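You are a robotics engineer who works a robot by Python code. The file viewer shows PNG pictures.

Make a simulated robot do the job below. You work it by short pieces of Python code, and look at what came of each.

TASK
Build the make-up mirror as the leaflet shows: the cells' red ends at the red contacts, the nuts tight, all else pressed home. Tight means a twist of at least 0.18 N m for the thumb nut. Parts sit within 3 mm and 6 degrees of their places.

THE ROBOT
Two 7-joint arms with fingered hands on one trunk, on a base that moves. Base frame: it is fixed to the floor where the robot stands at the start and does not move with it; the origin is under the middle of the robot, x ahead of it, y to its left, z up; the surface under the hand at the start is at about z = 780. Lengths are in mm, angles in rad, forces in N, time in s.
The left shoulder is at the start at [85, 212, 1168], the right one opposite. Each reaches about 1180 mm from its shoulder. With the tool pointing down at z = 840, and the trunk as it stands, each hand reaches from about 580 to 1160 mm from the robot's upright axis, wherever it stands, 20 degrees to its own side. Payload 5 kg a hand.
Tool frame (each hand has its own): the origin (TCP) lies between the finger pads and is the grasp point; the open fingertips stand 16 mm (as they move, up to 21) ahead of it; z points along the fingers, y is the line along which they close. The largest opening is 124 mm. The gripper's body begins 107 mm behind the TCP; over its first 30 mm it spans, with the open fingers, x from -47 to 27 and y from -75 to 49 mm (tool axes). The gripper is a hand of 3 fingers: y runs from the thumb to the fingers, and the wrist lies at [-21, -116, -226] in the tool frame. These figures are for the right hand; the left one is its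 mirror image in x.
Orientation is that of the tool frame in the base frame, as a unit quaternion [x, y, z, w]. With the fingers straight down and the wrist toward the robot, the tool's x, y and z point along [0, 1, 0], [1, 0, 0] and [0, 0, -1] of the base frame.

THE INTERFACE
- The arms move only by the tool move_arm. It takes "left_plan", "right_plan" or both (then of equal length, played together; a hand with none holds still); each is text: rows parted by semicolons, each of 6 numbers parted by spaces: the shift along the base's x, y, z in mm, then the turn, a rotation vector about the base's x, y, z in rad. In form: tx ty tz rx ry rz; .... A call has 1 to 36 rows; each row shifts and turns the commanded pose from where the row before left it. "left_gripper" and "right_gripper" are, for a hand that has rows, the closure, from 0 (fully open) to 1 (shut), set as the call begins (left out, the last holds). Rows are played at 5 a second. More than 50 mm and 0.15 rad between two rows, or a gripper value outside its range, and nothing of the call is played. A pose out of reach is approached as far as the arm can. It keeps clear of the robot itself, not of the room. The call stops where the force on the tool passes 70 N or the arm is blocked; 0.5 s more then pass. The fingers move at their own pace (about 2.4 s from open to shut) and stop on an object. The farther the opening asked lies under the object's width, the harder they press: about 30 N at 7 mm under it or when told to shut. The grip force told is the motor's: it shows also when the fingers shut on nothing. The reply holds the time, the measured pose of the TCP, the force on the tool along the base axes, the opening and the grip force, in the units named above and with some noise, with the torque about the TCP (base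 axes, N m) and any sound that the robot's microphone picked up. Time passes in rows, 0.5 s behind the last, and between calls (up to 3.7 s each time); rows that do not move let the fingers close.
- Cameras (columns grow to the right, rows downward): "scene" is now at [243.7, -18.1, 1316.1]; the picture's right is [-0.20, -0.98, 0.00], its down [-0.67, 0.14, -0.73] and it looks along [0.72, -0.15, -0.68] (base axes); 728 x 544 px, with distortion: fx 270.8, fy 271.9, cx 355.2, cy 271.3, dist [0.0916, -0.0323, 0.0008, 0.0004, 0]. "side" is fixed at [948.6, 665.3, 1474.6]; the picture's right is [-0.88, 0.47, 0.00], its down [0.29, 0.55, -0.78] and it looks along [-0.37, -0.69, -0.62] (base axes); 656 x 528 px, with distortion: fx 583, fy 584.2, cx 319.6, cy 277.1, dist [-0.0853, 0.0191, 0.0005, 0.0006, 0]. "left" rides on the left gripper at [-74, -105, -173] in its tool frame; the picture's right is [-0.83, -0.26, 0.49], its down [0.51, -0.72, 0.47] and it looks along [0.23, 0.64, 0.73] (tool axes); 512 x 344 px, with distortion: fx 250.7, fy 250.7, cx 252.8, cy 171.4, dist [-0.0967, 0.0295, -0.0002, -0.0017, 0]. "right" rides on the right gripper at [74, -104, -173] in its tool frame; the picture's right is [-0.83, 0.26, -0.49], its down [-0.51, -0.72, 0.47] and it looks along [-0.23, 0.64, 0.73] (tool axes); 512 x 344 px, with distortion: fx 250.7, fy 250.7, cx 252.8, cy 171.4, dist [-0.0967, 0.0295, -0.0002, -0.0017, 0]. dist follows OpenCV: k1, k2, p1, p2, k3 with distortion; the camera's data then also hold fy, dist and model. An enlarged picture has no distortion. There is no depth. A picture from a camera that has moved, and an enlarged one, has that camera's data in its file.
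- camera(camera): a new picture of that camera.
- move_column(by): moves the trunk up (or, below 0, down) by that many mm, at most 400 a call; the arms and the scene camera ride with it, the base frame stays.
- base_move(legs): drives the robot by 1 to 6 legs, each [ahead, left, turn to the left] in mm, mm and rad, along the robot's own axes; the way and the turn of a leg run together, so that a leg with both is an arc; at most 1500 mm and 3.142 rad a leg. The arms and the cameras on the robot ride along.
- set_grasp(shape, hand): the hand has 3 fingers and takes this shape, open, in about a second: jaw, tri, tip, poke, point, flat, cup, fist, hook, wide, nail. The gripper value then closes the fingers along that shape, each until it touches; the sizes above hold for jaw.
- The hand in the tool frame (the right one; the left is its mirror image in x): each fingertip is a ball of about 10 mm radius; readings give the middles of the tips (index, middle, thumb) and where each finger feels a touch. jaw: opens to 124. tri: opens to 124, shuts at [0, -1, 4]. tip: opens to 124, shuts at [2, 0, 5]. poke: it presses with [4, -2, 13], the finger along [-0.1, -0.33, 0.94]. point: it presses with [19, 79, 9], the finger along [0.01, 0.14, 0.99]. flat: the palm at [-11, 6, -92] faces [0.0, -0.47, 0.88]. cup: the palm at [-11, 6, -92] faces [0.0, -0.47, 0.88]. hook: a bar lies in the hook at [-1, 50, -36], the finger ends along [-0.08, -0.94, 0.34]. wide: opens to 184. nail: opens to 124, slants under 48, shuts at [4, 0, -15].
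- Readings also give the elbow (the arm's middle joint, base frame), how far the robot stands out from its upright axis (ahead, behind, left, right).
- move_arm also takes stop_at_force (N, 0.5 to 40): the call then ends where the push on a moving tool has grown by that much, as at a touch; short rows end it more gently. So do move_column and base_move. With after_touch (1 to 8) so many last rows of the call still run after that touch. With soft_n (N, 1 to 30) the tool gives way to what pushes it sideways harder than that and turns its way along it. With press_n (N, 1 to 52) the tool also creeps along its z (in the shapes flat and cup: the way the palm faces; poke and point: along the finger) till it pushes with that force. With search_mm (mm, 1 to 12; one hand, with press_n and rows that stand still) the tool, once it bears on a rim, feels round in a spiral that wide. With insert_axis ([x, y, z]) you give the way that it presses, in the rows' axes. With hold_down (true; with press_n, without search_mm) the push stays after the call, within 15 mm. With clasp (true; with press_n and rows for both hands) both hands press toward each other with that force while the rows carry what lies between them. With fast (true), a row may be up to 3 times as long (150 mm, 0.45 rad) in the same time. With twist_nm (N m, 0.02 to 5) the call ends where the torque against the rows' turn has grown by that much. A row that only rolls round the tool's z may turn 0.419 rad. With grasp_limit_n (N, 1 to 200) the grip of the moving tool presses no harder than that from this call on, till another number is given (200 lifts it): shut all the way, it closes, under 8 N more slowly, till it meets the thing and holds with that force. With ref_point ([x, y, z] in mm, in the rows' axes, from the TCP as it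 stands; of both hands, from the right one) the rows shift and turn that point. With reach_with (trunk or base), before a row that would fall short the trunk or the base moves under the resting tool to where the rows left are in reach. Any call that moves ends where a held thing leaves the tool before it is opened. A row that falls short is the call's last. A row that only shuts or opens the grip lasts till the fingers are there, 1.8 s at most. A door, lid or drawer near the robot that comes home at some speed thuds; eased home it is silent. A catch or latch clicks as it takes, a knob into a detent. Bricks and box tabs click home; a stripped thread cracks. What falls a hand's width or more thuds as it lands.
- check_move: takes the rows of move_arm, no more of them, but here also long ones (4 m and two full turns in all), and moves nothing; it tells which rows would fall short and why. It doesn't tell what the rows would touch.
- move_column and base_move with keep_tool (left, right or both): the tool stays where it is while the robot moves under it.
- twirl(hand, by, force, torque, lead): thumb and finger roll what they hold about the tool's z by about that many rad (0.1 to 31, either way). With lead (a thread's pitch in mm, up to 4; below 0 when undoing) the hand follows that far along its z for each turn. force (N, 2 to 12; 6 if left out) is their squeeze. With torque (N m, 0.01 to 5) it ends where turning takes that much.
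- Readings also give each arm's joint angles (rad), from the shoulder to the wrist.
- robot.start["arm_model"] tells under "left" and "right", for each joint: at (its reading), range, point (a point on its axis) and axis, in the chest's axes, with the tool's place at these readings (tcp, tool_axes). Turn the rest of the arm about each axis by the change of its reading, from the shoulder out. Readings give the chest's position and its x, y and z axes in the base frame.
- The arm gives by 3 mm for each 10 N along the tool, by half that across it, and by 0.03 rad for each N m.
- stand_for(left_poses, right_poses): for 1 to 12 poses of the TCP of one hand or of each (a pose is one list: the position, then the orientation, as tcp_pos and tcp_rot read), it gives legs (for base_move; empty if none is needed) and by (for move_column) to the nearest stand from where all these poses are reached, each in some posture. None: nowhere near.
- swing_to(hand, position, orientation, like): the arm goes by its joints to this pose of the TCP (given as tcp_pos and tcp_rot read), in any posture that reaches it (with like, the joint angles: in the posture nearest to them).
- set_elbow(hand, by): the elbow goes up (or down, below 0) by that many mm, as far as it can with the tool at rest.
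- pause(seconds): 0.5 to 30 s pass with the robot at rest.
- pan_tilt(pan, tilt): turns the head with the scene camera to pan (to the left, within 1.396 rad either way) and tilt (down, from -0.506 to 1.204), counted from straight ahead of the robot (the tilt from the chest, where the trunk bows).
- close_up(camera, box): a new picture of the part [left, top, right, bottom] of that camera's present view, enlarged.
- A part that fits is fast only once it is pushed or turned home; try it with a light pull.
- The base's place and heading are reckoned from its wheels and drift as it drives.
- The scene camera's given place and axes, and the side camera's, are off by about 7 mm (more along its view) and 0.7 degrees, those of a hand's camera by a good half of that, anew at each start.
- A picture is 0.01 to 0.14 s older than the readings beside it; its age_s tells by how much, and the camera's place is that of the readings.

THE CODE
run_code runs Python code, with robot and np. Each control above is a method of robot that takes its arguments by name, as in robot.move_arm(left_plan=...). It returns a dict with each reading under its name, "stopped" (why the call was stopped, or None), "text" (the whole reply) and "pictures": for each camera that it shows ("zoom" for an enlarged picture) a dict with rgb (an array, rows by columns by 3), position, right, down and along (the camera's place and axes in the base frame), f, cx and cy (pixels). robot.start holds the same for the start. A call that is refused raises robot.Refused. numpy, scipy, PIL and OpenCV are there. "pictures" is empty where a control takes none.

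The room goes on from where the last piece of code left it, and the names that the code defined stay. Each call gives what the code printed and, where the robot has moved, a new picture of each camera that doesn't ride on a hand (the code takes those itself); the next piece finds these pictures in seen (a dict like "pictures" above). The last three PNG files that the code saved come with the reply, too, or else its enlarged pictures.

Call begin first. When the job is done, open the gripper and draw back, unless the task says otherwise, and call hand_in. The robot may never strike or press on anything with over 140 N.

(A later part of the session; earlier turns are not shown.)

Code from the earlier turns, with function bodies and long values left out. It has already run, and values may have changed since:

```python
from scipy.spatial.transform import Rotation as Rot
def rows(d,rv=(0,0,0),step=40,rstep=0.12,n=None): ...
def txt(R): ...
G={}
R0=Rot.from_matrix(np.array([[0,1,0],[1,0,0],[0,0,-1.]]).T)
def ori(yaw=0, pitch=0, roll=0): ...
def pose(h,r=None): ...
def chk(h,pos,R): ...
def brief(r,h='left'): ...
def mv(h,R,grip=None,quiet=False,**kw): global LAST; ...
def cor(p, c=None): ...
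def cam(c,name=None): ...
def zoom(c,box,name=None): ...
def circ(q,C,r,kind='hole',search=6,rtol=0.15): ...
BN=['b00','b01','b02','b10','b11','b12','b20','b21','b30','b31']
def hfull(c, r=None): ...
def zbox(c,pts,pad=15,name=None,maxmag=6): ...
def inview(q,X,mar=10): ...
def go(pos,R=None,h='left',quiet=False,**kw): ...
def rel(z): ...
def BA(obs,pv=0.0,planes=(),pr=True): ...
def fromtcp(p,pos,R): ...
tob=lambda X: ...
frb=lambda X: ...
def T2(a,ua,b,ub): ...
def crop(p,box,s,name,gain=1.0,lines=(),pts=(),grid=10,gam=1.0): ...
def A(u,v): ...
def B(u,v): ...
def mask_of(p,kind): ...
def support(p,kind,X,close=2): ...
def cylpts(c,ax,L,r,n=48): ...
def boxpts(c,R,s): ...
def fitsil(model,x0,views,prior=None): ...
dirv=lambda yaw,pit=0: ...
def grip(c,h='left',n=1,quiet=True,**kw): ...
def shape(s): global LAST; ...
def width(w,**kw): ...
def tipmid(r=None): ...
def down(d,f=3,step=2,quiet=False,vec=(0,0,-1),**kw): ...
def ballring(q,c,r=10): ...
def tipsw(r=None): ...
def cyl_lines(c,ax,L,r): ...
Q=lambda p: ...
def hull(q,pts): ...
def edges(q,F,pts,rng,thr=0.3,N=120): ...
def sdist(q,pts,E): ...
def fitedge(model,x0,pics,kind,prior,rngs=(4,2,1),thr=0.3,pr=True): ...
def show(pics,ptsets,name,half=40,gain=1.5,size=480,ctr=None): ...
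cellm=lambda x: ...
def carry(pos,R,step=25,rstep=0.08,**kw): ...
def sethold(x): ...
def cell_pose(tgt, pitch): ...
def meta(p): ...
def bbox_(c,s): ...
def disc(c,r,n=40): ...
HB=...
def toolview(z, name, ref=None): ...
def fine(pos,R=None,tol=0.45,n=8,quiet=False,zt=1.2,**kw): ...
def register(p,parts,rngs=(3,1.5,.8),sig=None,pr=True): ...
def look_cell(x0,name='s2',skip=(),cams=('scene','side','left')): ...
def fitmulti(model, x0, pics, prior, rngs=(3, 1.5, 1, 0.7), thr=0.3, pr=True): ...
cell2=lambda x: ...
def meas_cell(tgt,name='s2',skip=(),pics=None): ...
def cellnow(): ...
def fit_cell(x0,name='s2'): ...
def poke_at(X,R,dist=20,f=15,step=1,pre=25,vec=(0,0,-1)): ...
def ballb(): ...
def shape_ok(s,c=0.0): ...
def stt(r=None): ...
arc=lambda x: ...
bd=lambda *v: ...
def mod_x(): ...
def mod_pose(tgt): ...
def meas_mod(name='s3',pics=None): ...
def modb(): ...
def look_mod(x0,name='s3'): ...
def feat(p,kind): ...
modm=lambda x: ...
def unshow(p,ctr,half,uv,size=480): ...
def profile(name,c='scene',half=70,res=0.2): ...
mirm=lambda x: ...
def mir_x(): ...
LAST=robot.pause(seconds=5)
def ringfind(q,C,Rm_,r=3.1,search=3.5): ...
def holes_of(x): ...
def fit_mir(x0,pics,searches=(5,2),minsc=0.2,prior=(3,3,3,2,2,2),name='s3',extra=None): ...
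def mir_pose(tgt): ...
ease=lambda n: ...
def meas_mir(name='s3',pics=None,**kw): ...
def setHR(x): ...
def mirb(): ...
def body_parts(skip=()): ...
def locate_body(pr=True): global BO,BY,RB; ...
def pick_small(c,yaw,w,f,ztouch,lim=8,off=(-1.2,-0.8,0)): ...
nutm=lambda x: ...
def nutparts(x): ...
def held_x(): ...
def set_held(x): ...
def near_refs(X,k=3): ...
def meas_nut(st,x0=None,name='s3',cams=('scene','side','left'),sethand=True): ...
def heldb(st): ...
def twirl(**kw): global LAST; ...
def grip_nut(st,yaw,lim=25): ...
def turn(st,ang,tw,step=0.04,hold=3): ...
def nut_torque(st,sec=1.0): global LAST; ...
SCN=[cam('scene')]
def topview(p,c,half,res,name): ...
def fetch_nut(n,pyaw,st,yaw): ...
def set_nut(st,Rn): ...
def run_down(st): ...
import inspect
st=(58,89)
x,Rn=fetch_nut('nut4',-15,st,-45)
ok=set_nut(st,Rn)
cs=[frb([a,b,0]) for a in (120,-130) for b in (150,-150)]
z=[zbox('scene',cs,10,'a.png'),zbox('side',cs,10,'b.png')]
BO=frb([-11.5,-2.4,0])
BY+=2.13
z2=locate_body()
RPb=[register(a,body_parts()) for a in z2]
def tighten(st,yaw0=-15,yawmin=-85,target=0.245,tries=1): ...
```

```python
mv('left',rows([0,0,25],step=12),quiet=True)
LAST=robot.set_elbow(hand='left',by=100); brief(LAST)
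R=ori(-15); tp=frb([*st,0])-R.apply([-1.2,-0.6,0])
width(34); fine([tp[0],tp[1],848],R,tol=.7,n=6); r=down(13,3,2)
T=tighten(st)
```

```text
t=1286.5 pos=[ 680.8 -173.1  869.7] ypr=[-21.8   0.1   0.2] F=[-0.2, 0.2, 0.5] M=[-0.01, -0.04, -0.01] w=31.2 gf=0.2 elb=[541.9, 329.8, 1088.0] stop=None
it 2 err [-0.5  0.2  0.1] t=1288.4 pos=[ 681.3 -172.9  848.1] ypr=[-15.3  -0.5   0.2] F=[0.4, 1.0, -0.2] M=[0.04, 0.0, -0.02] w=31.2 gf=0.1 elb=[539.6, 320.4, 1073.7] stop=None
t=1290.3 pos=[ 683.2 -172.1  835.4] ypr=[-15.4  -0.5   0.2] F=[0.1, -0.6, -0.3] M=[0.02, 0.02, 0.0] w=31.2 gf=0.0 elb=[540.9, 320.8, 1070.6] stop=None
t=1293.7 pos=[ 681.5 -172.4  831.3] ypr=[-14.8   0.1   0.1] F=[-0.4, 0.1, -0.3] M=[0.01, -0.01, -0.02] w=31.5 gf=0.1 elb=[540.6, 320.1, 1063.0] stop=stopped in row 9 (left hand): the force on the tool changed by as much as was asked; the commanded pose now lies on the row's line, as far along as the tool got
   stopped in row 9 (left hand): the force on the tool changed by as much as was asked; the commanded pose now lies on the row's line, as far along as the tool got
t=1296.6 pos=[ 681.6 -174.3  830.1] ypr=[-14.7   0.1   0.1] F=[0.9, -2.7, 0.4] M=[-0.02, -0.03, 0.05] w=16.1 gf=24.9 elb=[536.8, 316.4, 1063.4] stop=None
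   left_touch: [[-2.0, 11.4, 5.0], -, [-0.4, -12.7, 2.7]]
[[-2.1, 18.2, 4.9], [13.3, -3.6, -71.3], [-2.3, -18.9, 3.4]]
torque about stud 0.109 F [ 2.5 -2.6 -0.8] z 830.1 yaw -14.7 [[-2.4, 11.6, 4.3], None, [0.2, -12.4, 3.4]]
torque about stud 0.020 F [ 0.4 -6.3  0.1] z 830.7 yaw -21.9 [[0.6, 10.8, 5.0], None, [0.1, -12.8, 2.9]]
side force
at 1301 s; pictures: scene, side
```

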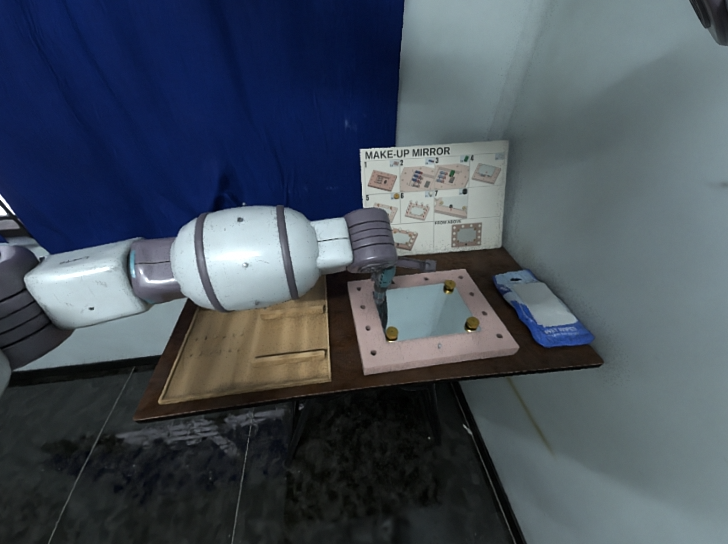

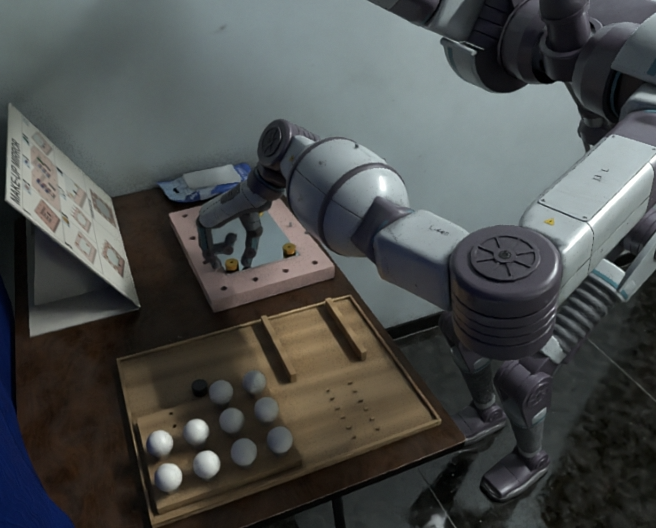

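```python
def tighten2(st,yaw0=-20,yawmin=-85,target=0.245,lim=22):
    off=np.array([-1.4,-0.6,0])
    R=ori(yaw0); tp=frb([*st,0])-R.apply(off)
    fine([tp[0],tp[1],831.6],R,tol=.5,n=9,zt=.9)
    for k in range(3):
        r=grip(1.0,n=6,quiet=True,grasp_limit_n=8); p,Rc=pose('left'); e=Rc.inv().apply(frb([*st,0])-p)-off; print('centre err',e[:2].round(1),'z',p[2],r.get('left_touch'))
        if abs(e[0])<0.7 and p[2]<832.2: break
        width(31); fine([tp[0],tp[1],831.4],R,tol=.5,n=7,zt=.7,quiet=True)
    r=grip(1.0,n=3,quiet=False,grasp_limit_n=lim); T=nut_torque(st,.5)
    while (pose('left')[1]*R0.inv()).as_euler('ZYX',degrees=True)[0]>yawmin:
        a=0.12 if T<0.12 else 0.08 if T<0.19 else 0.05
        p,R=pose('left'); ref=frb([*st,0])-p; ref[2]=0
        e=R.inv().apply(ref)-off; d=R.apply([np.clip(0.6*e[0],-.8,.8),0,0]); d[2]=0
        r=mv('left',rows(d,[0,0,-a],rstep=.035),quiet=True,twist_nm=max(0.3-T,0.08),ref_point=list(map(float,ref)))
        T=nut_torque(st,.5); print('    ex %.1f'%e[0])
        if T>target-0.02:
            T=np.mean([T,nut_torque(st,.5),nut_torque(st,.5)])
            if T>=target-0.005: print('TIGHT',round(T,3)); return T
        if np.linalg.norm(LAST['left_ft_force'][:2])>6: print('side force'); break
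        if LAST['left_grip_width']<13 or pose('left')[0][2]>833.5: print('slipping off'); break
    width(33); return T
T=tighten2(st)
```

```text
it 6 err [-0.2  0.   0.7] t=1304.5 pos=[ 681.8 -173.   832.3] ypr=[-20.2   0.3   0.2] F=[0.1, -0.8, 3.8] M=[-0.01, 0.09, 0.0] w=33.3 gf=0.0 elb=[537.4, 327.5, 1061.8] stop=None
   left_touch: [-, -, [-5.0, -32.6, 17.2]]
centre err [ 1.5 -0.7] z 832.1 [[-0.9, 11.0, 6.9], None, [-3.9, -28.5, 16.4]]
centre err [-0.7  0.7] z 831.2 [[-2.1, 12.6, 6.8], None, [-2.7, -17.9, 9.2]]
centre err [-0.9  0.8] z 832.6 [[-2.8, 12.2, 6.0], None, [-2.2, -12.9, 4.7]]
t=1325.4 pos=[ 682.  -173.3  831.6] ypr=[-20.   0.   0.] F=[0.7, 1.1, -1.3] M=[-0.01, -0.01, -0.01] w=21.2 gf=21.7 elb=[539.2, 325.5, 1062.6] stop=None
   left_touch: [[-2.6, 11.7, 4.0], -, [-0.7, -14.1, 3.3]]
torque about stud -0.060 F [-0.1 -0.1  0.5] z 831.6 yaw -20.0 [[-2.5, 12.7, 5.2], None, [-1.2, -12.8, 3.7]]
torque about stud 0.001 F [0.5 1.1 0. ] z 831.5 yaw -26.9 [[-0.2, 12.2, 5.3], None, [-1.2, -13.3, 3.6]]
    ex 0.3
torque about stud 0.054 F [-0.3  2.1  0.3] z 831.2 yaw -33.8 [[-1.5, 11.3, 5.1], None, [-2.6, -13.4, 3.4]]
    ex 0.1
torque about stud 0.093 F [ 0.8  1.6 -0.3] z 832.6 yaw -40.6 [[-2.0, 10.9, 3.9], None, [-2.3, -12.5, 3.5]]
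    ex -0.4
torque about stud 0.140 F [0.8 2.9 1.3] z 832.5 yaw -47.4 [[-3.3, 9.9, 5.1], None, [-1.5, -13.5, 3.6]]
    ex -0.0
torque about stud 0.152 F [0.3 3.9 3.1] z 832.3 yaw -52.0 [[-3.1, 9.6, 5.0], None, [-2.0, -15.1, 4.0]]
    ex -0.9
torque about stud 0.143 F [1.3 1.2 1. ] z 832.2 yaw -56.6 [[-3.3, 9.6, 4.6], None, [-1.1, -14.3, 5.4]]
    ex -0.9
torque about stud 0.159 F [3.5 2.6 1.4] z 832.2 yaw -60.8 [[-3.2, 10.2, 5.0], None, [-0.4, -13.9, 5.1]]
    ex -0.6
torque about stud 0.151 F [0.1 0.3 3. ] z 832.2 yaw -65.6 [[-2.9, 9.8, 5.5], None, [-0.7, -13.8, 4.5]]
    ex 0.7
torque about stud 0.194 F [0.3 1.6 2.9] z 832.3 yaw -70.2 [[-2.9, 10.2, 5.3], None, [-1.0, -14.1, 5.2]]
    ex 0.3
torque about stud 0.214 F [0.6 1.7 3.4] z 832.3 yaw -72.9 [[-3.5, 9.8, 4.5], None, [-0.3, -13.8, 5.0]]
    ex 0.0
torque about stud 0.207 F [3.  1.4 2.8] z 832.4 yaw -75.6 [[-3.2, 10.2, 4.7], None, [-1.3, -14.3, 5.0]]
    ex 0.2
torque about stud 0.252 F [ 1.8 -0.1  3. ] z 832.5 yaw -78.4 [[-3.2, 10.8, 5.1], None, [-1.0, -14.4, 5.2]]
    ex 0.4
torque about stud 0.251 F [ 1.8 -0.6  3. ] z 832.5 yaw -78.8 [[-2.5, 10.7, 5.5], None, [-1.1, -13.0, 5.6]]
torque about stud 0.195 F [3.6 0.3 2.3] z 832.6 yaw -78.8 [[-3.2, 11.4, 4.6], None, [-1.1, -13.9, 5.5]]
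torque about stud 0.224 F [0.4 2.2 3.8] z 832.7 yaw -81.6 [[-2.4, 9.0, 4.7], None, [-1.5, -13.3, 4.6]]
    ex 0.3
torque about stud 0.200 F [ 0.2 -0.4  3.3] z 832.1 yaw -84.5 [[-5.0, 10.2, 5.2], None, [0.0, -13.2, 5.1]]
    ex 0.1
torque about stud 0.229 F [3.  1.8 3.5] z 832.2 yaw -87.1 [[-4.4, 9.8, 5.4], None, [-0.8, -13.8, 4.5]]
    ex -0.1
torque about stud 0.195 F [1.2 1.8 3.9] z 833.3 yaw -87.4 [[-4.2, 9.6, 5.5], None, [-1.1, -13.9, 5.2]]
torque about stud 0.145 F [1.6 1.9 3.7] z 833.3 yaw -87.4 [[-5.5, 10.1, 4.6], None, [-1.0, -13.6, 4.7]]
at 1352 s; pictures: scene, side
```

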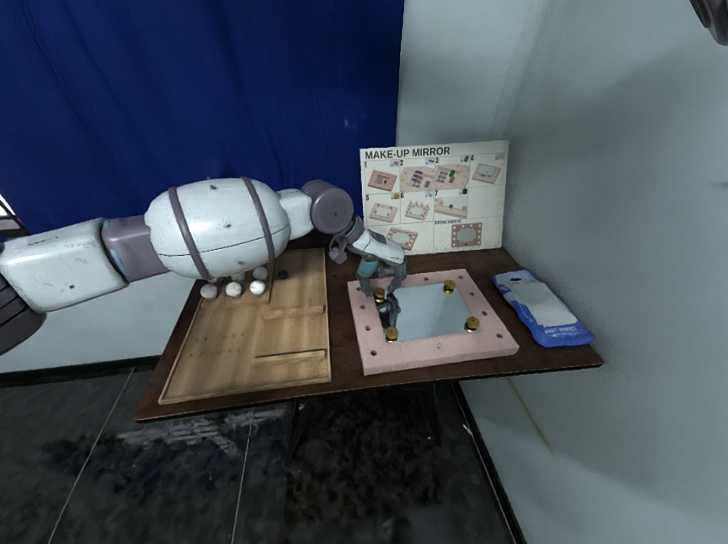

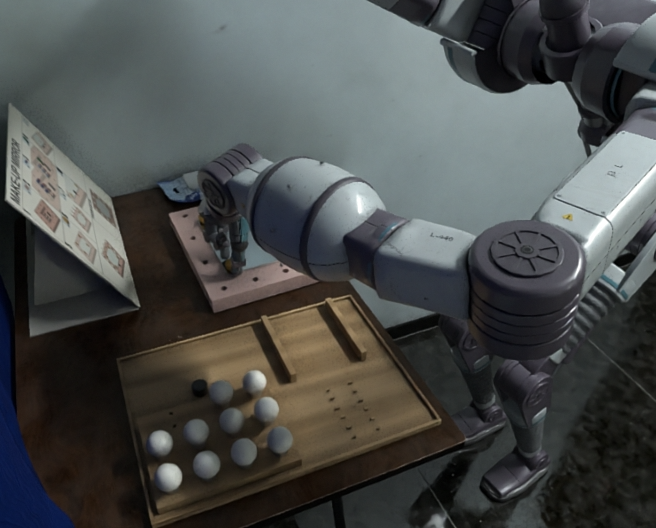

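```python
def tq_samples(st,n=5):
    global LAST
    Ts=[]
    for i in range(n):
        LAST=robot.pause(seconds=0.5); p,R=pose('left'); F=np.array(LAST['left_ft_force']); d=(frb([*st,0])-p)/1000
        Ts.append(LAST['left_moment'][2]-(d[0]*F[1]-d[1]*F[0]))
    return np.array(Ts)
def tighten3(st,yaw0=-35,target=0.255,lim=26,nmax=9):
    off=np.array([-1.4,-0.6,0]); R=ori(yaw0); tp=frb([*st,0])-R.apply(off)
    width(31)
    fine([tp[0],tp[1],833.5],R,tol=.6,n=9,zt=1.2)
    print('free torque',tq_samples(st,4).round(3))
    down(5,2.5,.8,quiet=True)
    r=grip(1.0,n=6,quiet=True,grasp_limit_n=6)
    for k in range(4):
        p,Rc=pose('left'); e=Rc.inv().apply(frb([*st,0])-p)-off; print('centre err',e[:2].round(1),'z',p[2],LAST.get('left_touch'),LAST['left_ft_force'])
        if abs(e[0])<0.6 and p[2]<831.2: break
        d=Rc.apply([0.7*e[0],0,0]); d[2]=min(0,0.7*(830.6-p[2])); mv('left',rows(d,n=1),quiet=True)
    r=grip(1.0,n=3,quiet=False,grasp_limit_n=lim); T=nut_torque(st,.5)
    for k in range(nmax):
        a=0.14 if T<0.12 else 0.08 if T<0.2 else 0.05
        p,R=pose('left'); ref=frb([*st,0])-p; ref[2]=0
        e=R.inv().apply(ref)-off; d=R.apply([np.clip(0.6*e[0],-.8,.8),0,0]); d[2]=np.clip(0.5*(830.8-p[2]),-.6,0)
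        r=mv('left',rows(d,[0,0,-a],rstep=.04),quiet=True,twist_nm=max(0.32-T,0.08),ref_point=list(map(float,ref)))
        T=nut_torque(st,.5)
        if T>target-0.03:
            s=tq_samples(st,3); T=np.mean([T,*s]); print('   ',s.round(3))
            if T>=target-0.005: print('TIGHT',round(T,3)); return T
        if np.linalg.norm(LAST['left_ft_force'][:2])>6: print('side force'); break
        if LAST['left_grip_width']<13 or pose('left')[0][2]>833.5: print('slipping off'); break
    width(33); return T
T=tighten3(st)
```

```text
it 8 err [-0.   0.   0.5] t=1358.9 pos=[ 682.2 -173.3  834. ] ypr=[-34.8  -0.2   0.2] F=[-0.1, -0.4, -0.3] M=[0.01, -0.04, -0.01] w=30.8 gf=0.1 elb=[531.8, 349.8, 1077.4] stop=None
free torque [-0.011  0.02   0.02  -0.01 ]
centre err [-0.1 -0.9] z 832.5 [[-1.9, 9.9, 6.2], None, [-0.1, -14.4, 4.8]] [1.1, 3.3, 21.2]
centre err [-0.9  0.2] z 833.8 [[-2.0, 10.9, 6.2], None, [-1.7, -12.4, 4.7]] [1.8, -1.8, 4.0]
centre err [-0.9 -0.1] z 833.8 [[-1.4, 10.7, 6.0], None, [-1.3, -13.0, 5.0]] [2.6, -2.8, 5.8]
centre err [0.6 0.2] z 832.2 None [1.8, 2.3, 23.6]
t=1368.5 pos=[ 681.  -175.4  832.2] ypr=[-35.3   0.1  -0.1] F=[-0.9, -2.4, 20.5] M=[0.22, 0.13, 0.06] w=9.6 gf=26.2 elb=[535.0, 348.8, 1072.5] stop=None
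   left_touch: [[-2.4, 11.3, 5.6], -, [4.2, -12.0, 5.3]]
torque about stud -0.018 F [-0.7  2.  29.9] z 836.1 yaw -35.3 [[-0.6, 10.4, 9.7], None, [3.3, -11.8, 11.2]]
torque about stud 0.172 F [ 6.  -1.3 34.6] z 839.0 yaw -42.6 [[-2.3, 8.5, 12.7], None, [2.6, -14.3, 13.4]]
side force
at 1373 s; pictures: scene, side
```

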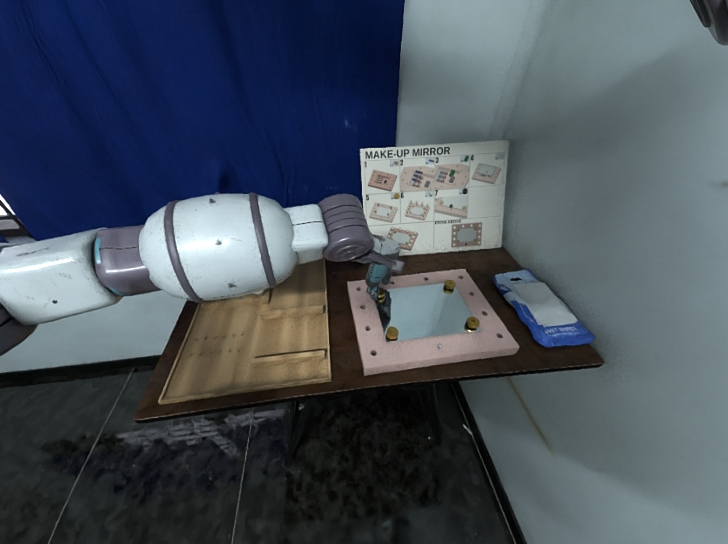

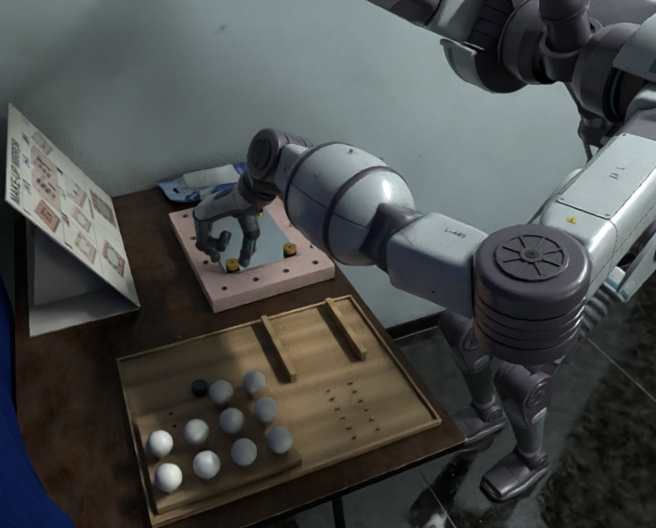

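```python
def tighten4(st,yaw0=-60,pitch=3,target=0.255,lim=25,yawmin=-97):
    off=np.array([-1.4,-0.6,4.5]); R=ori(yaw0,pitch); tp=frb([*st,0])-R.apply(off)
    width(34); p,_=pose('left')
    if p[2]<845: mv('left',rows([0,0,848-p[2]],step=6),quiet=True)
    fine([tp[0],tp[1],848],R,tol=.8,n=5,quiet=True); width(29); down(12,3,2,quiet=True)
    fine([tp[0],tp[1],835],R,tol=.5,n=9,zt=1.2)
    down(5,2.,.6,quiet=False)
    r=grip(1.0,n=6,quiet=False,grasp_limit_n=8)
    p,Rc=pose('left'); e=frb([*st,0])-p-Rc.apply(off); e[2]=0; e=Rc.inv().apply(e); print('centre err',e.round(1),r['left_fingertips'])
    if abs(e[0])>1.3 or r['left_ft_force'][2]>6: width(31); return None
    r=grip(1.0,n=2,quiet=False,grasp_limit_n=lim); T=nut_torque(st,.5)
    while (pose('left')[1]*R0.inv()).as_euler('ZYX',degrees=True)[0]>yawmin:
        a=0.14 if T<0.12 else 0.08 if T<0.2 else 0.05
        p,R=pose('left'); ref=frb([*st,0])-p; ref[2]=0
        e=ref-R.apply(off); e[2]=0; e=R.inv().apply(e); d=R.apply([np.clip(0.5*e[0],-.6,.6),0,0]); d[2]=0
        r=mv('left',rows(d,[0,0,-a],rstep=.04),quiet=True,twist_nm=max(0.32-T,0.08),ref_point=list(map(float,ref)))
        T=nut_torque(st,.5)
        if T>target-0.03:
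            s=tq_samples(st,3); T=np.mean([T,*s]); print('   ',s.round(3))
            if T>=target-0.005: print('TIGHT',round(T,3)); return T
        if np.linalg.norm(LAST['left_ft_force'][:2])>6 or LAST['left_ft_force'][2]>7: print('side force'); break
        if LAST['left_grip_width']<13 or pose('left')[0][2]>834: print('slipping off'); break
    width(33); return T
mv('left',rows([0,0,15],step=8),quiet=True)
print(chk('left',[*frb([*st,0])[:2],832],ori(-98,3)))
T=tighten4(st)
x=meas_nut(st,[*frb([*st,12.1]),0,0],sethand=False,cams=('scene','side','left'))
```

```text
every row is in reach
left fingertips at the last pose, as now bent (base frame): [[677.0, -201.0, 829.0], [695.0, -169.0, 889.0], [685.0, -147.0, 827.0]]
it 1 err [0.2 0.5 0.2] t=1379.3 pos=[ 682.5 -173.3  835.2] ypr=[-60.1  -3.   -0.2] F=[-1.1, -0.2, -0.2] M=[-0.01, 0.0, -0.02] w=31.2 gf=0.0 elb=[526.7, 376.1, 1079.6] stop=None
t=1381.2 pos=[ 682.  -172.9  829.3] ypr=[-60.1  -2.9  -0.1] F=[0.3, -0.2, 0.1] M=[0.01, -0.03, -0.02] w=31.2 gf=0.0 elb=[525.6, 373.2, 1082.2] stop=None
t=1383.4 pos=[ 682.2 -173.   829.3] ypr=[-60.1  -2.8   0.2] F=[-0.6, 1.0, 0.4] M=[-0.01, 0.01, 0.0] w=20.5 gf=8.4 elb=[529.5, 374.7, 1082.0] stop=None
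   left_touch: [[-3.0, 10.3, 4.6], -, [-0.1, -13.2, 2.9]]
centre err [-0.3  0.7  0. ] [[-3.3, 16.4, 4.6], [13.2, -2.0, -71.1], [-0.8, -17.7, 3.0]]
t=1384.3 pos=[ 682.5 -174.2  838.7] ypr=[-60.   -2.9   0.2] F=[0.3, 5.1, 18.6] M=[0.13, 0.14, 0.1] w=16.6 gf=24.2 elb=[526.5, 375.3, 1085.6] stop=None
   left_touch: [[1.3, 10.9, 11.7], -, [1.3, -12.2, 11.3]]
torque about stud 0.027 F [-1.2  3.  18.3] z 837.8 yaw -60.1 [[-0.3, 11.4, 11.9], None, [1.2, -12.4, 12.3]]
torque about stud 0.307 F [ 1.9  7.3 15.8] z 839.3 yaw -67.3 [[-5.4, 11.1, 13.9], None, [-1.1, -12.1, 12.1]]
    [0.255 0.266 0.317]
TIGHT 0.286
   inliers [('scene', 0, 23, 36), ('side', 0, 45, 55), ('side', 1, 0, 17), ('left', 0, 12, 22)]
nut off stud [-0.06  0.32 11.15] tilt [-1.9  0.4] moved [-0.   0.3 -1.  -1.9  0.4]
at 1388 s; pictures: scene, side, s3.png
```

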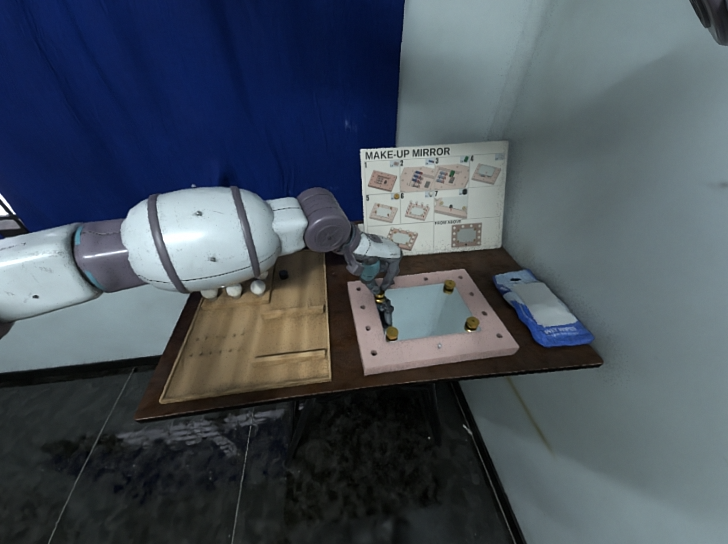

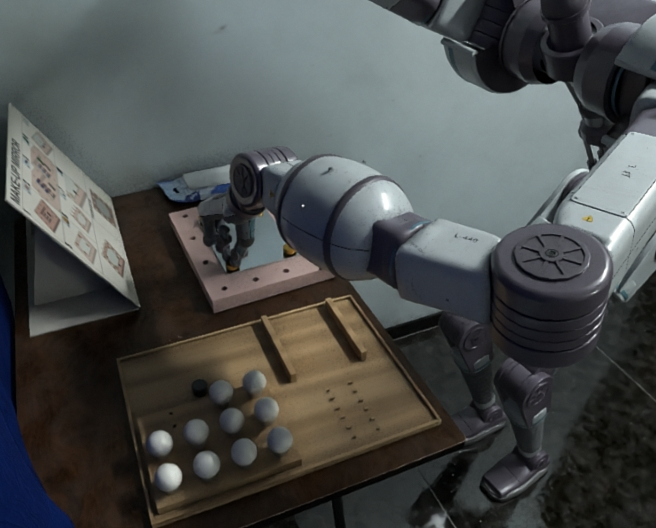

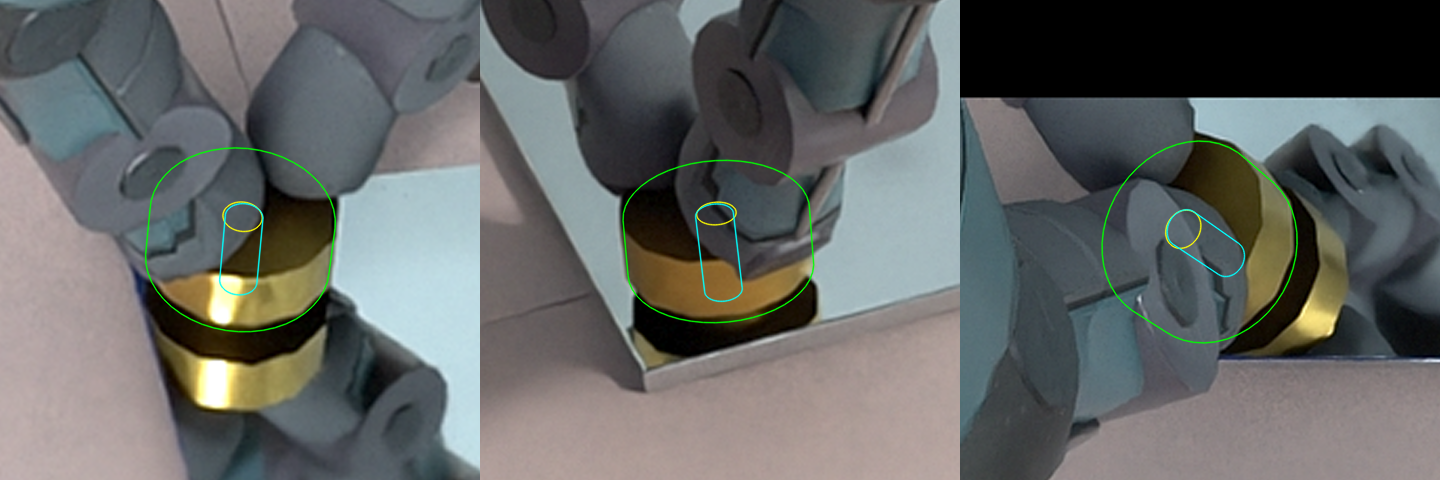

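```python
mv('left',rows([0,0,7],step=3.5),quiet=True); width(36)
mv('left',rows([0,0,20],step=7)+rows([0,0,70],step=25))
r=carry([640,380,1000],ori(-12),step=45)
SCN[:]=[cam('scene')]
z2=locate_body(); print(BO,BY)
a=zbox('scene',[G[n] for n in BN],30,'a'); b=zbox('side',[G[n] for n in BN],30,'b'); c=zoom('scene',[360,190,480,255],'c')
```

```text
t=1392.8 pos=[ 681.  -173.1  926.3] ypr=[-68.2  -2.9   0.1] F=[0.6, -1.2, -0.2] M=[0.0, -0.01, -0.01] w=35.5 gf=0.1 elb=[534.6, 380.0, 1134.9] stop=None
t=1396.1 pos=[ 642.8  376.8 1003.6] ypr=[-11.9   0.2  -0. ] F=[-0.4, -1.3, -0.5] M=[0.05, 0.0, -0.03] w=35.5 gf=0.0 elb=[177.1, 681.2, 1177.5] stop=None
body shift [-0.43  0.45  0.19] 20 rms 0.15
body frame updated
[ 617.741 -259.347  810.102] -2.9540878995621003
at 1396 s; pictures: scene, side, a.png, b.png, c.png
```

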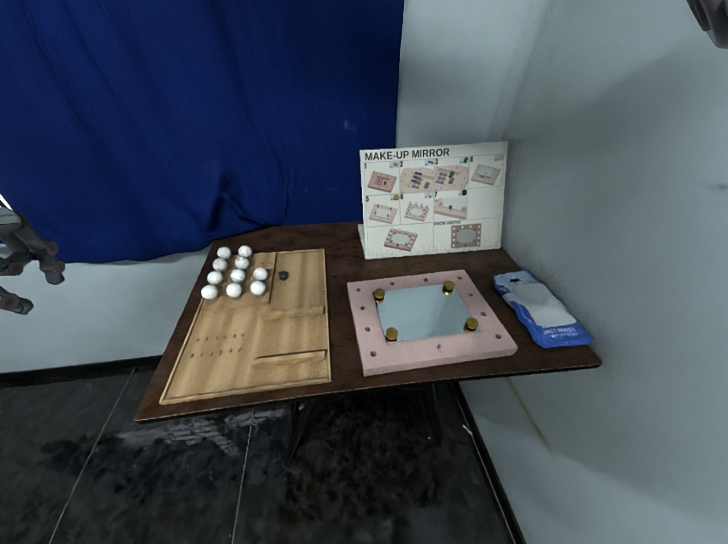

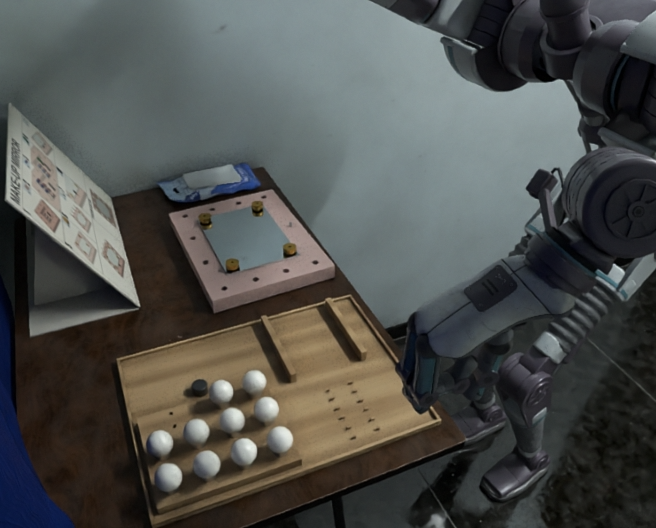

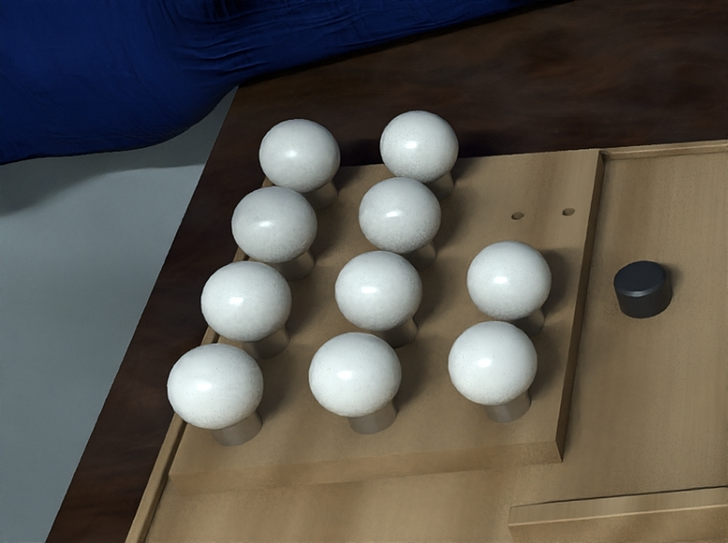

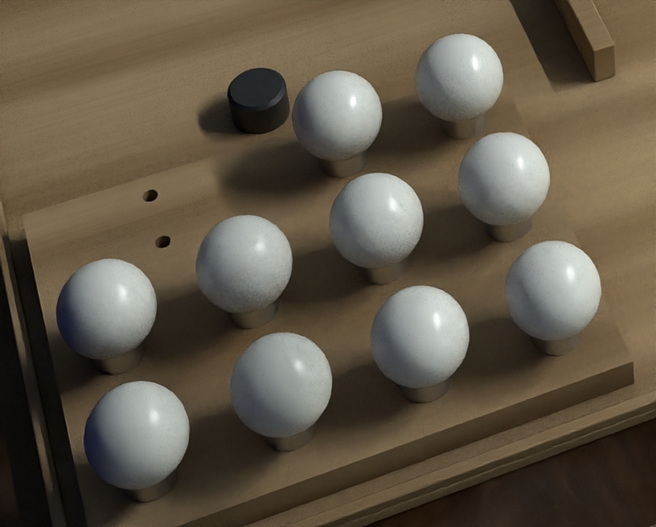

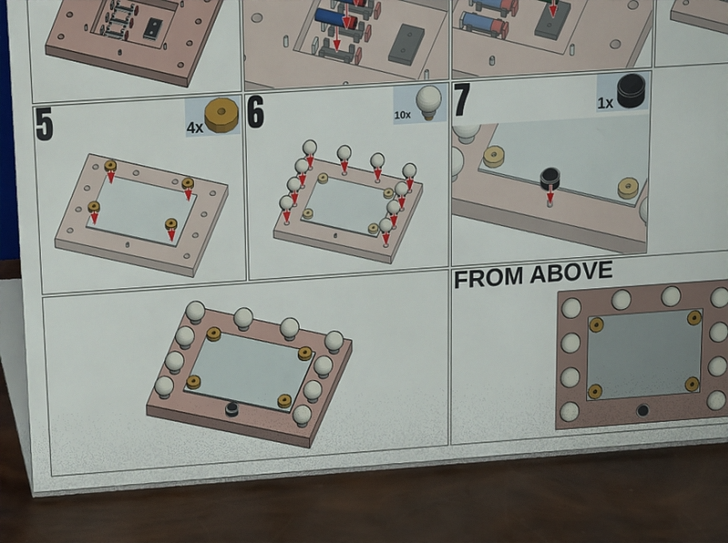

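```python
grip(0.0,grasp_limit_n=200); grip(0.0)
for s in ('tri','jaw'):
    r=shape(s); grip(0.0)
    for w in (60,48,40,32):
        r=width(w); r=width(w); print(s,w,r['left_grip_width'],r['left_fingertips'])
    grip(0.0)
for n in ('b30','b31','b00'):
    print(n,robot.check_move(left_plan=' '.join(map(str,[*(G[n]-pose('left')[0]),*(ori(-50)*pose('left')[1].inv()).as_rotvec()])))['text'][:200])
for n in ('hR1','hR4','hL1','hL4'):
    for y in (-45,-85):
        print(n,y,robot.check_move(left_plan=' '.join(map(str,[*(frb([*HB[n],30])-pose('left')[0]),*(ori(y)*pose('left')[1].inv()).as_rotvec()])))['text'][:60].replace('\n',' '))
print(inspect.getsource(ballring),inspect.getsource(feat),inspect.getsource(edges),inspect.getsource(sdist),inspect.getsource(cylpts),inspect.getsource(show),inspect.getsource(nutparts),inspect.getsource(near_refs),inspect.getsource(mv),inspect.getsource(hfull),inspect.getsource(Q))
```

```text
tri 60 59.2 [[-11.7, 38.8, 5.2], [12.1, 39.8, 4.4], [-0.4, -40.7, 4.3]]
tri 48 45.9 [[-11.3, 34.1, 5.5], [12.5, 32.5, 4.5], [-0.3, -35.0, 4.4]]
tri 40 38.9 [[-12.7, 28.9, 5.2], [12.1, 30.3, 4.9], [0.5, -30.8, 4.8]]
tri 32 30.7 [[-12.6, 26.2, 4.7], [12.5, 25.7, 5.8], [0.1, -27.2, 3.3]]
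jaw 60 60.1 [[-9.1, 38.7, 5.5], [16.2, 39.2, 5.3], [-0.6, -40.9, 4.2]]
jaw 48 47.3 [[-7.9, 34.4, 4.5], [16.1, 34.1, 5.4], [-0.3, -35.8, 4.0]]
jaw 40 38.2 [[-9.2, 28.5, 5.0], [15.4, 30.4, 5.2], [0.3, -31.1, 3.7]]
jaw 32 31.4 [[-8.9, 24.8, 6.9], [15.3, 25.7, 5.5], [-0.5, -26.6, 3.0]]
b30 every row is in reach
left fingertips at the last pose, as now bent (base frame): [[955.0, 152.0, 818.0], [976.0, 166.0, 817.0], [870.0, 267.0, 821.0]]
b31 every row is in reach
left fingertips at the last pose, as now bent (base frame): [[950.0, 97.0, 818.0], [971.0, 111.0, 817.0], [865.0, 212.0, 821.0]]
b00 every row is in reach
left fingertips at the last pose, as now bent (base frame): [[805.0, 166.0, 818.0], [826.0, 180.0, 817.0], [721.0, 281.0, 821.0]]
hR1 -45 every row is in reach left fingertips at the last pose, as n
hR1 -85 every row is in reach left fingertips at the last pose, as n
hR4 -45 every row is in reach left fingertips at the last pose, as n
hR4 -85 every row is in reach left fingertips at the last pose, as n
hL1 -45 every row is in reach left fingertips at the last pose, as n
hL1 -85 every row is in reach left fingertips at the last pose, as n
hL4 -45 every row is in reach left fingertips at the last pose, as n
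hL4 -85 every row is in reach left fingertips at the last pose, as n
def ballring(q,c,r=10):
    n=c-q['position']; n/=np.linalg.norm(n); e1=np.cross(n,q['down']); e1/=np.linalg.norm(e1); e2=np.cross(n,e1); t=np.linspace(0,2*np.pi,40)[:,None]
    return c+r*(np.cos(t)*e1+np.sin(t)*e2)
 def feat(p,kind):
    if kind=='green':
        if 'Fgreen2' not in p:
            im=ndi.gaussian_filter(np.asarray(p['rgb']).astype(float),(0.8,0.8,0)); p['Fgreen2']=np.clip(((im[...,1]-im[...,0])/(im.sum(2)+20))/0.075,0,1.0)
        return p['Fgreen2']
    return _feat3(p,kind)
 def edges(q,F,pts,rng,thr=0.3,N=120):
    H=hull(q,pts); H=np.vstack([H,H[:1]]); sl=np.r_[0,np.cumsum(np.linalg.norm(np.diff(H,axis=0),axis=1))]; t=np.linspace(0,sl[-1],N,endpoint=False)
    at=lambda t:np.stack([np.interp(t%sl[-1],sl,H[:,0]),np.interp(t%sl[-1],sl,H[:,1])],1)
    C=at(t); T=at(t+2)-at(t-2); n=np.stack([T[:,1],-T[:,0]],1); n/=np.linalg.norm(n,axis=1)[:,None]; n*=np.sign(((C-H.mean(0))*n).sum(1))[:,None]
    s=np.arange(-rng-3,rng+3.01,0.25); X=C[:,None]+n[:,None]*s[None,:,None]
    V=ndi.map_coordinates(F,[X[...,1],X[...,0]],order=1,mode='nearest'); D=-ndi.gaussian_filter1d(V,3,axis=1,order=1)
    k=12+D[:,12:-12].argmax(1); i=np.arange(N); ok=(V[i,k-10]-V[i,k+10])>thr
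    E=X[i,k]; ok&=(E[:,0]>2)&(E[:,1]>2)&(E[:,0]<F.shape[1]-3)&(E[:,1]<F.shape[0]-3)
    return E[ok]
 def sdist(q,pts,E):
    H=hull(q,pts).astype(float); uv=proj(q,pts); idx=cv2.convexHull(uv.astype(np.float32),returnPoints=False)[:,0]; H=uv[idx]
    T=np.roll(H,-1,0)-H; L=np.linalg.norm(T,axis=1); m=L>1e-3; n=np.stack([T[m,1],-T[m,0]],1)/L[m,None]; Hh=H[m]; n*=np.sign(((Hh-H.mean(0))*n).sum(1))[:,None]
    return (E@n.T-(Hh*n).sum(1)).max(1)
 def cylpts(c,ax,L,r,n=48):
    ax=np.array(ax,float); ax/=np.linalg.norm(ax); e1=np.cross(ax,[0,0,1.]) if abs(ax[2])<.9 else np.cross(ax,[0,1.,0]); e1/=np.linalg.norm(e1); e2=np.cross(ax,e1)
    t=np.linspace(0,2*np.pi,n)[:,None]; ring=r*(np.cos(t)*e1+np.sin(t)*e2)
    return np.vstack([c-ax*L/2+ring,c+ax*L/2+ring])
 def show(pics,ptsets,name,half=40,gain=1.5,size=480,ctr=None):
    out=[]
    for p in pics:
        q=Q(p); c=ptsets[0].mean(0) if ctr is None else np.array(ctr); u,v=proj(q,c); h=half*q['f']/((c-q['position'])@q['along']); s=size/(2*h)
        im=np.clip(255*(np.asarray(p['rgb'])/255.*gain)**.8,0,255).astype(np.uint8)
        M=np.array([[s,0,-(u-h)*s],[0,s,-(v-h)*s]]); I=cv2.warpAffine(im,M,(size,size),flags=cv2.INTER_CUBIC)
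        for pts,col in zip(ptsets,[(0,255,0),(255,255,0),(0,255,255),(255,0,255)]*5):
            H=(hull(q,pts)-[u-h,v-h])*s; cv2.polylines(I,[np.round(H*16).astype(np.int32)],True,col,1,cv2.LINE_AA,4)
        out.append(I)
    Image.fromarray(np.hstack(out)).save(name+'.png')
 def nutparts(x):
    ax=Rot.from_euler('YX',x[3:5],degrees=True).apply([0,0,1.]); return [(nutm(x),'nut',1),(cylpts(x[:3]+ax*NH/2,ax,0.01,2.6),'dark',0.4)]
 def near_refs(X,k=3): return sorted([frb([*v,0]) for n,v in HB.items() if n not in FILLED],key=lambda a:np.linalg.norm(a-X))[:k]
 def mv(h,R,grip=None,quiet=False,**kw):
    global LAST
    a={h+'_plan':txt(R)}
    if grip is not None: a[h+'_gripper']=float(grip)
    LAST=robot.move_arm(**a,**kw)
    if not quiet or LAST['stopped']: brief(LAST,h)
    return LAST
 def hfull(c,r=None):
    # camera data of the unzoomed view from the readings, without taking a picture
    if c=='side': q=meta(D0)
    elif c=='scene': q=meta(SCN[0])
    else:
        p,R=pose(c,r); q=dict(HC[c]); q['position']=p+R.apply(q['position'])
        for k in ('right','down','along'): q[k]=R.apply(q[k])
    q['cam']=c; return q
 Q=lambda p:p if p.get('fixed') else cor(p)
at 1422 s; pictures: scene, side
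```

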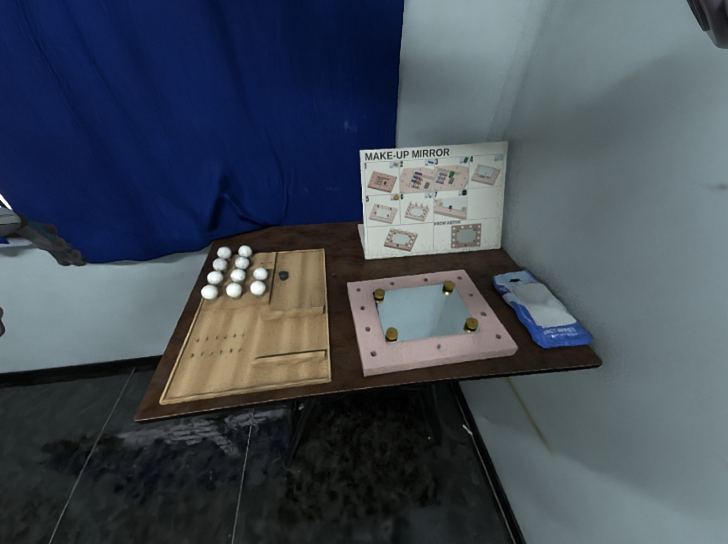

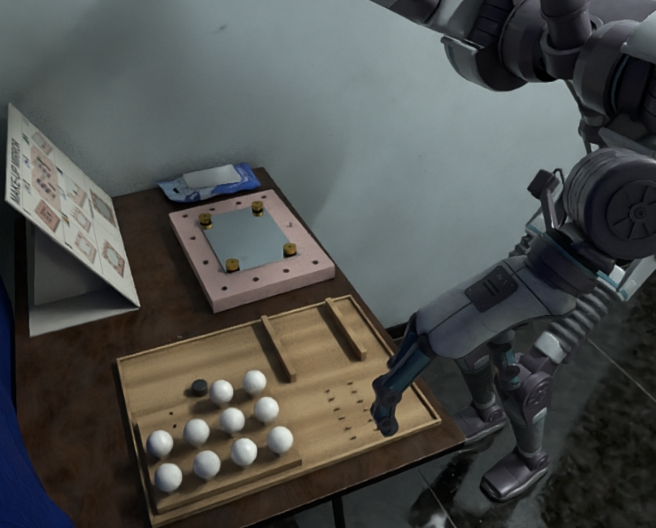

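```python
def sph(c,r=17.3,n=1500):
    i=np.arange(n)+.5; ph=np.arccos(1-2*i/n); th=np.pi*(1+5**.5)*i
    return np.array(c)+r*np.c_[np.cos(th)*np.sin(ph),np.sin(th)*np.sin(ph),np.cos(ph)]
for n in BN:
    x=fitmulti(lambda x:[(sph(x[:3],x[3]),'white',1)],[*G[n],17.3],[a,b],[2,2,2,1],pr=False); print(n,G[n].round(1),(x[:3]-G[n]).round(1),x[3].round(2))
r=shape('tri'); grip(0.0); r=width(42); r=width(42); print(r['left_fingertips'])
OFFB=np.array([0,1.0,4.2])
R=ori(-50); tp=G['b31']-R.apply(OFFB)
carry([tp[0],tp[1],900],R,step=45); fine([tp[0],tp[1],868],R,tol=.8,n=4)
r=down(868-tp[2]-1,3,3)
fine(tp,R,tol=.6,n=7,zt=.7)
SCN[:]=[cam('scene')]
pics=[zbox(k,[G['b31']],45) for k in ('scene','side','left')]
show(pics,[sph(G['b31'])]+[sph(t,10) for t in tipsw()],'s1',55)
```

```text
b00 [770.4 223.7 825.4] [-0.1  0.2 -0. ] 17.41
b01 [765.2 168.9 825.4] [-0.1  0.2 -0.1] 17.4
b02 [760.  114.1 825.4] [-0.1  0.2 -0.1] 17.36
b10 [820.1 219.  825.4] [-0.   0.1  0.2] 17.38
b11 [814.9 164.2 825.4] [-0.1  0.2  0. ] 17.3
b12 [809.7 109.3 825.4] [-0.1  0.2  0.1] 17.3
b20 [869.9 214.2 825.4] [0.  0.1 0.3] 17.4
b21 [864.7 159.5 825.4] [-0.1  0.1  0.1] 17.29
b30 [919.7 209.5 825.4] [-0.1  0.1  0.2] 17.34
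b31 [914.5 154.7 825.4] [-0.1  0.2  0.2] 17.35
[[-12.9, 30.1, 4.3], [12.1, 29.8, 4.3], [0.1, -32.4, 3.9]]
t=1428.0 pos=[910.7 158.3 896.4] ypr=[-50.    0.   -0.1] F=[0.2, 0.2, 0.3] M=[0.01, 0.03, -0.01] w=41.1 gf=0.1 elb=[472.6, 491.1, 1122.7] stop=None
it 1 err [ 0.5  0.3 -0.1] t=1429.0 pos=[914.4 155.8 867.9] ypr=[-50.    0.   -0.1] F=[0.2, -0.8, 0.6] M=[0.02, 0.02, -0.02] w=41.1 gf=0.0 elb=[475.9, 484.6, 1113.5] stop=None
t=1432.0 pos=[915.1 154.  830.7] ypr=[-50.    0.   -0.1] F=[0.3, -0.2, -0.1] M=[-0.03, 0.01, 0.02] w=41.1 gf=0.0 elb=[475.6, 476.2, 1089.6] stop=None
it 1 err [ 0.1 -0.3  0.4] t=1432.5 pos=[914.  155.2 830. ] ypr=[-50.    0.   -0.1] F=[0.3, -0.4, 0.3] M=[0.01, -0.01, -0.02] w=41.1 gf=0.0 elb=[473.4, 481.4, 1092.3] stop=None
at 1432 s; pictures: scene, side, s1.png
```

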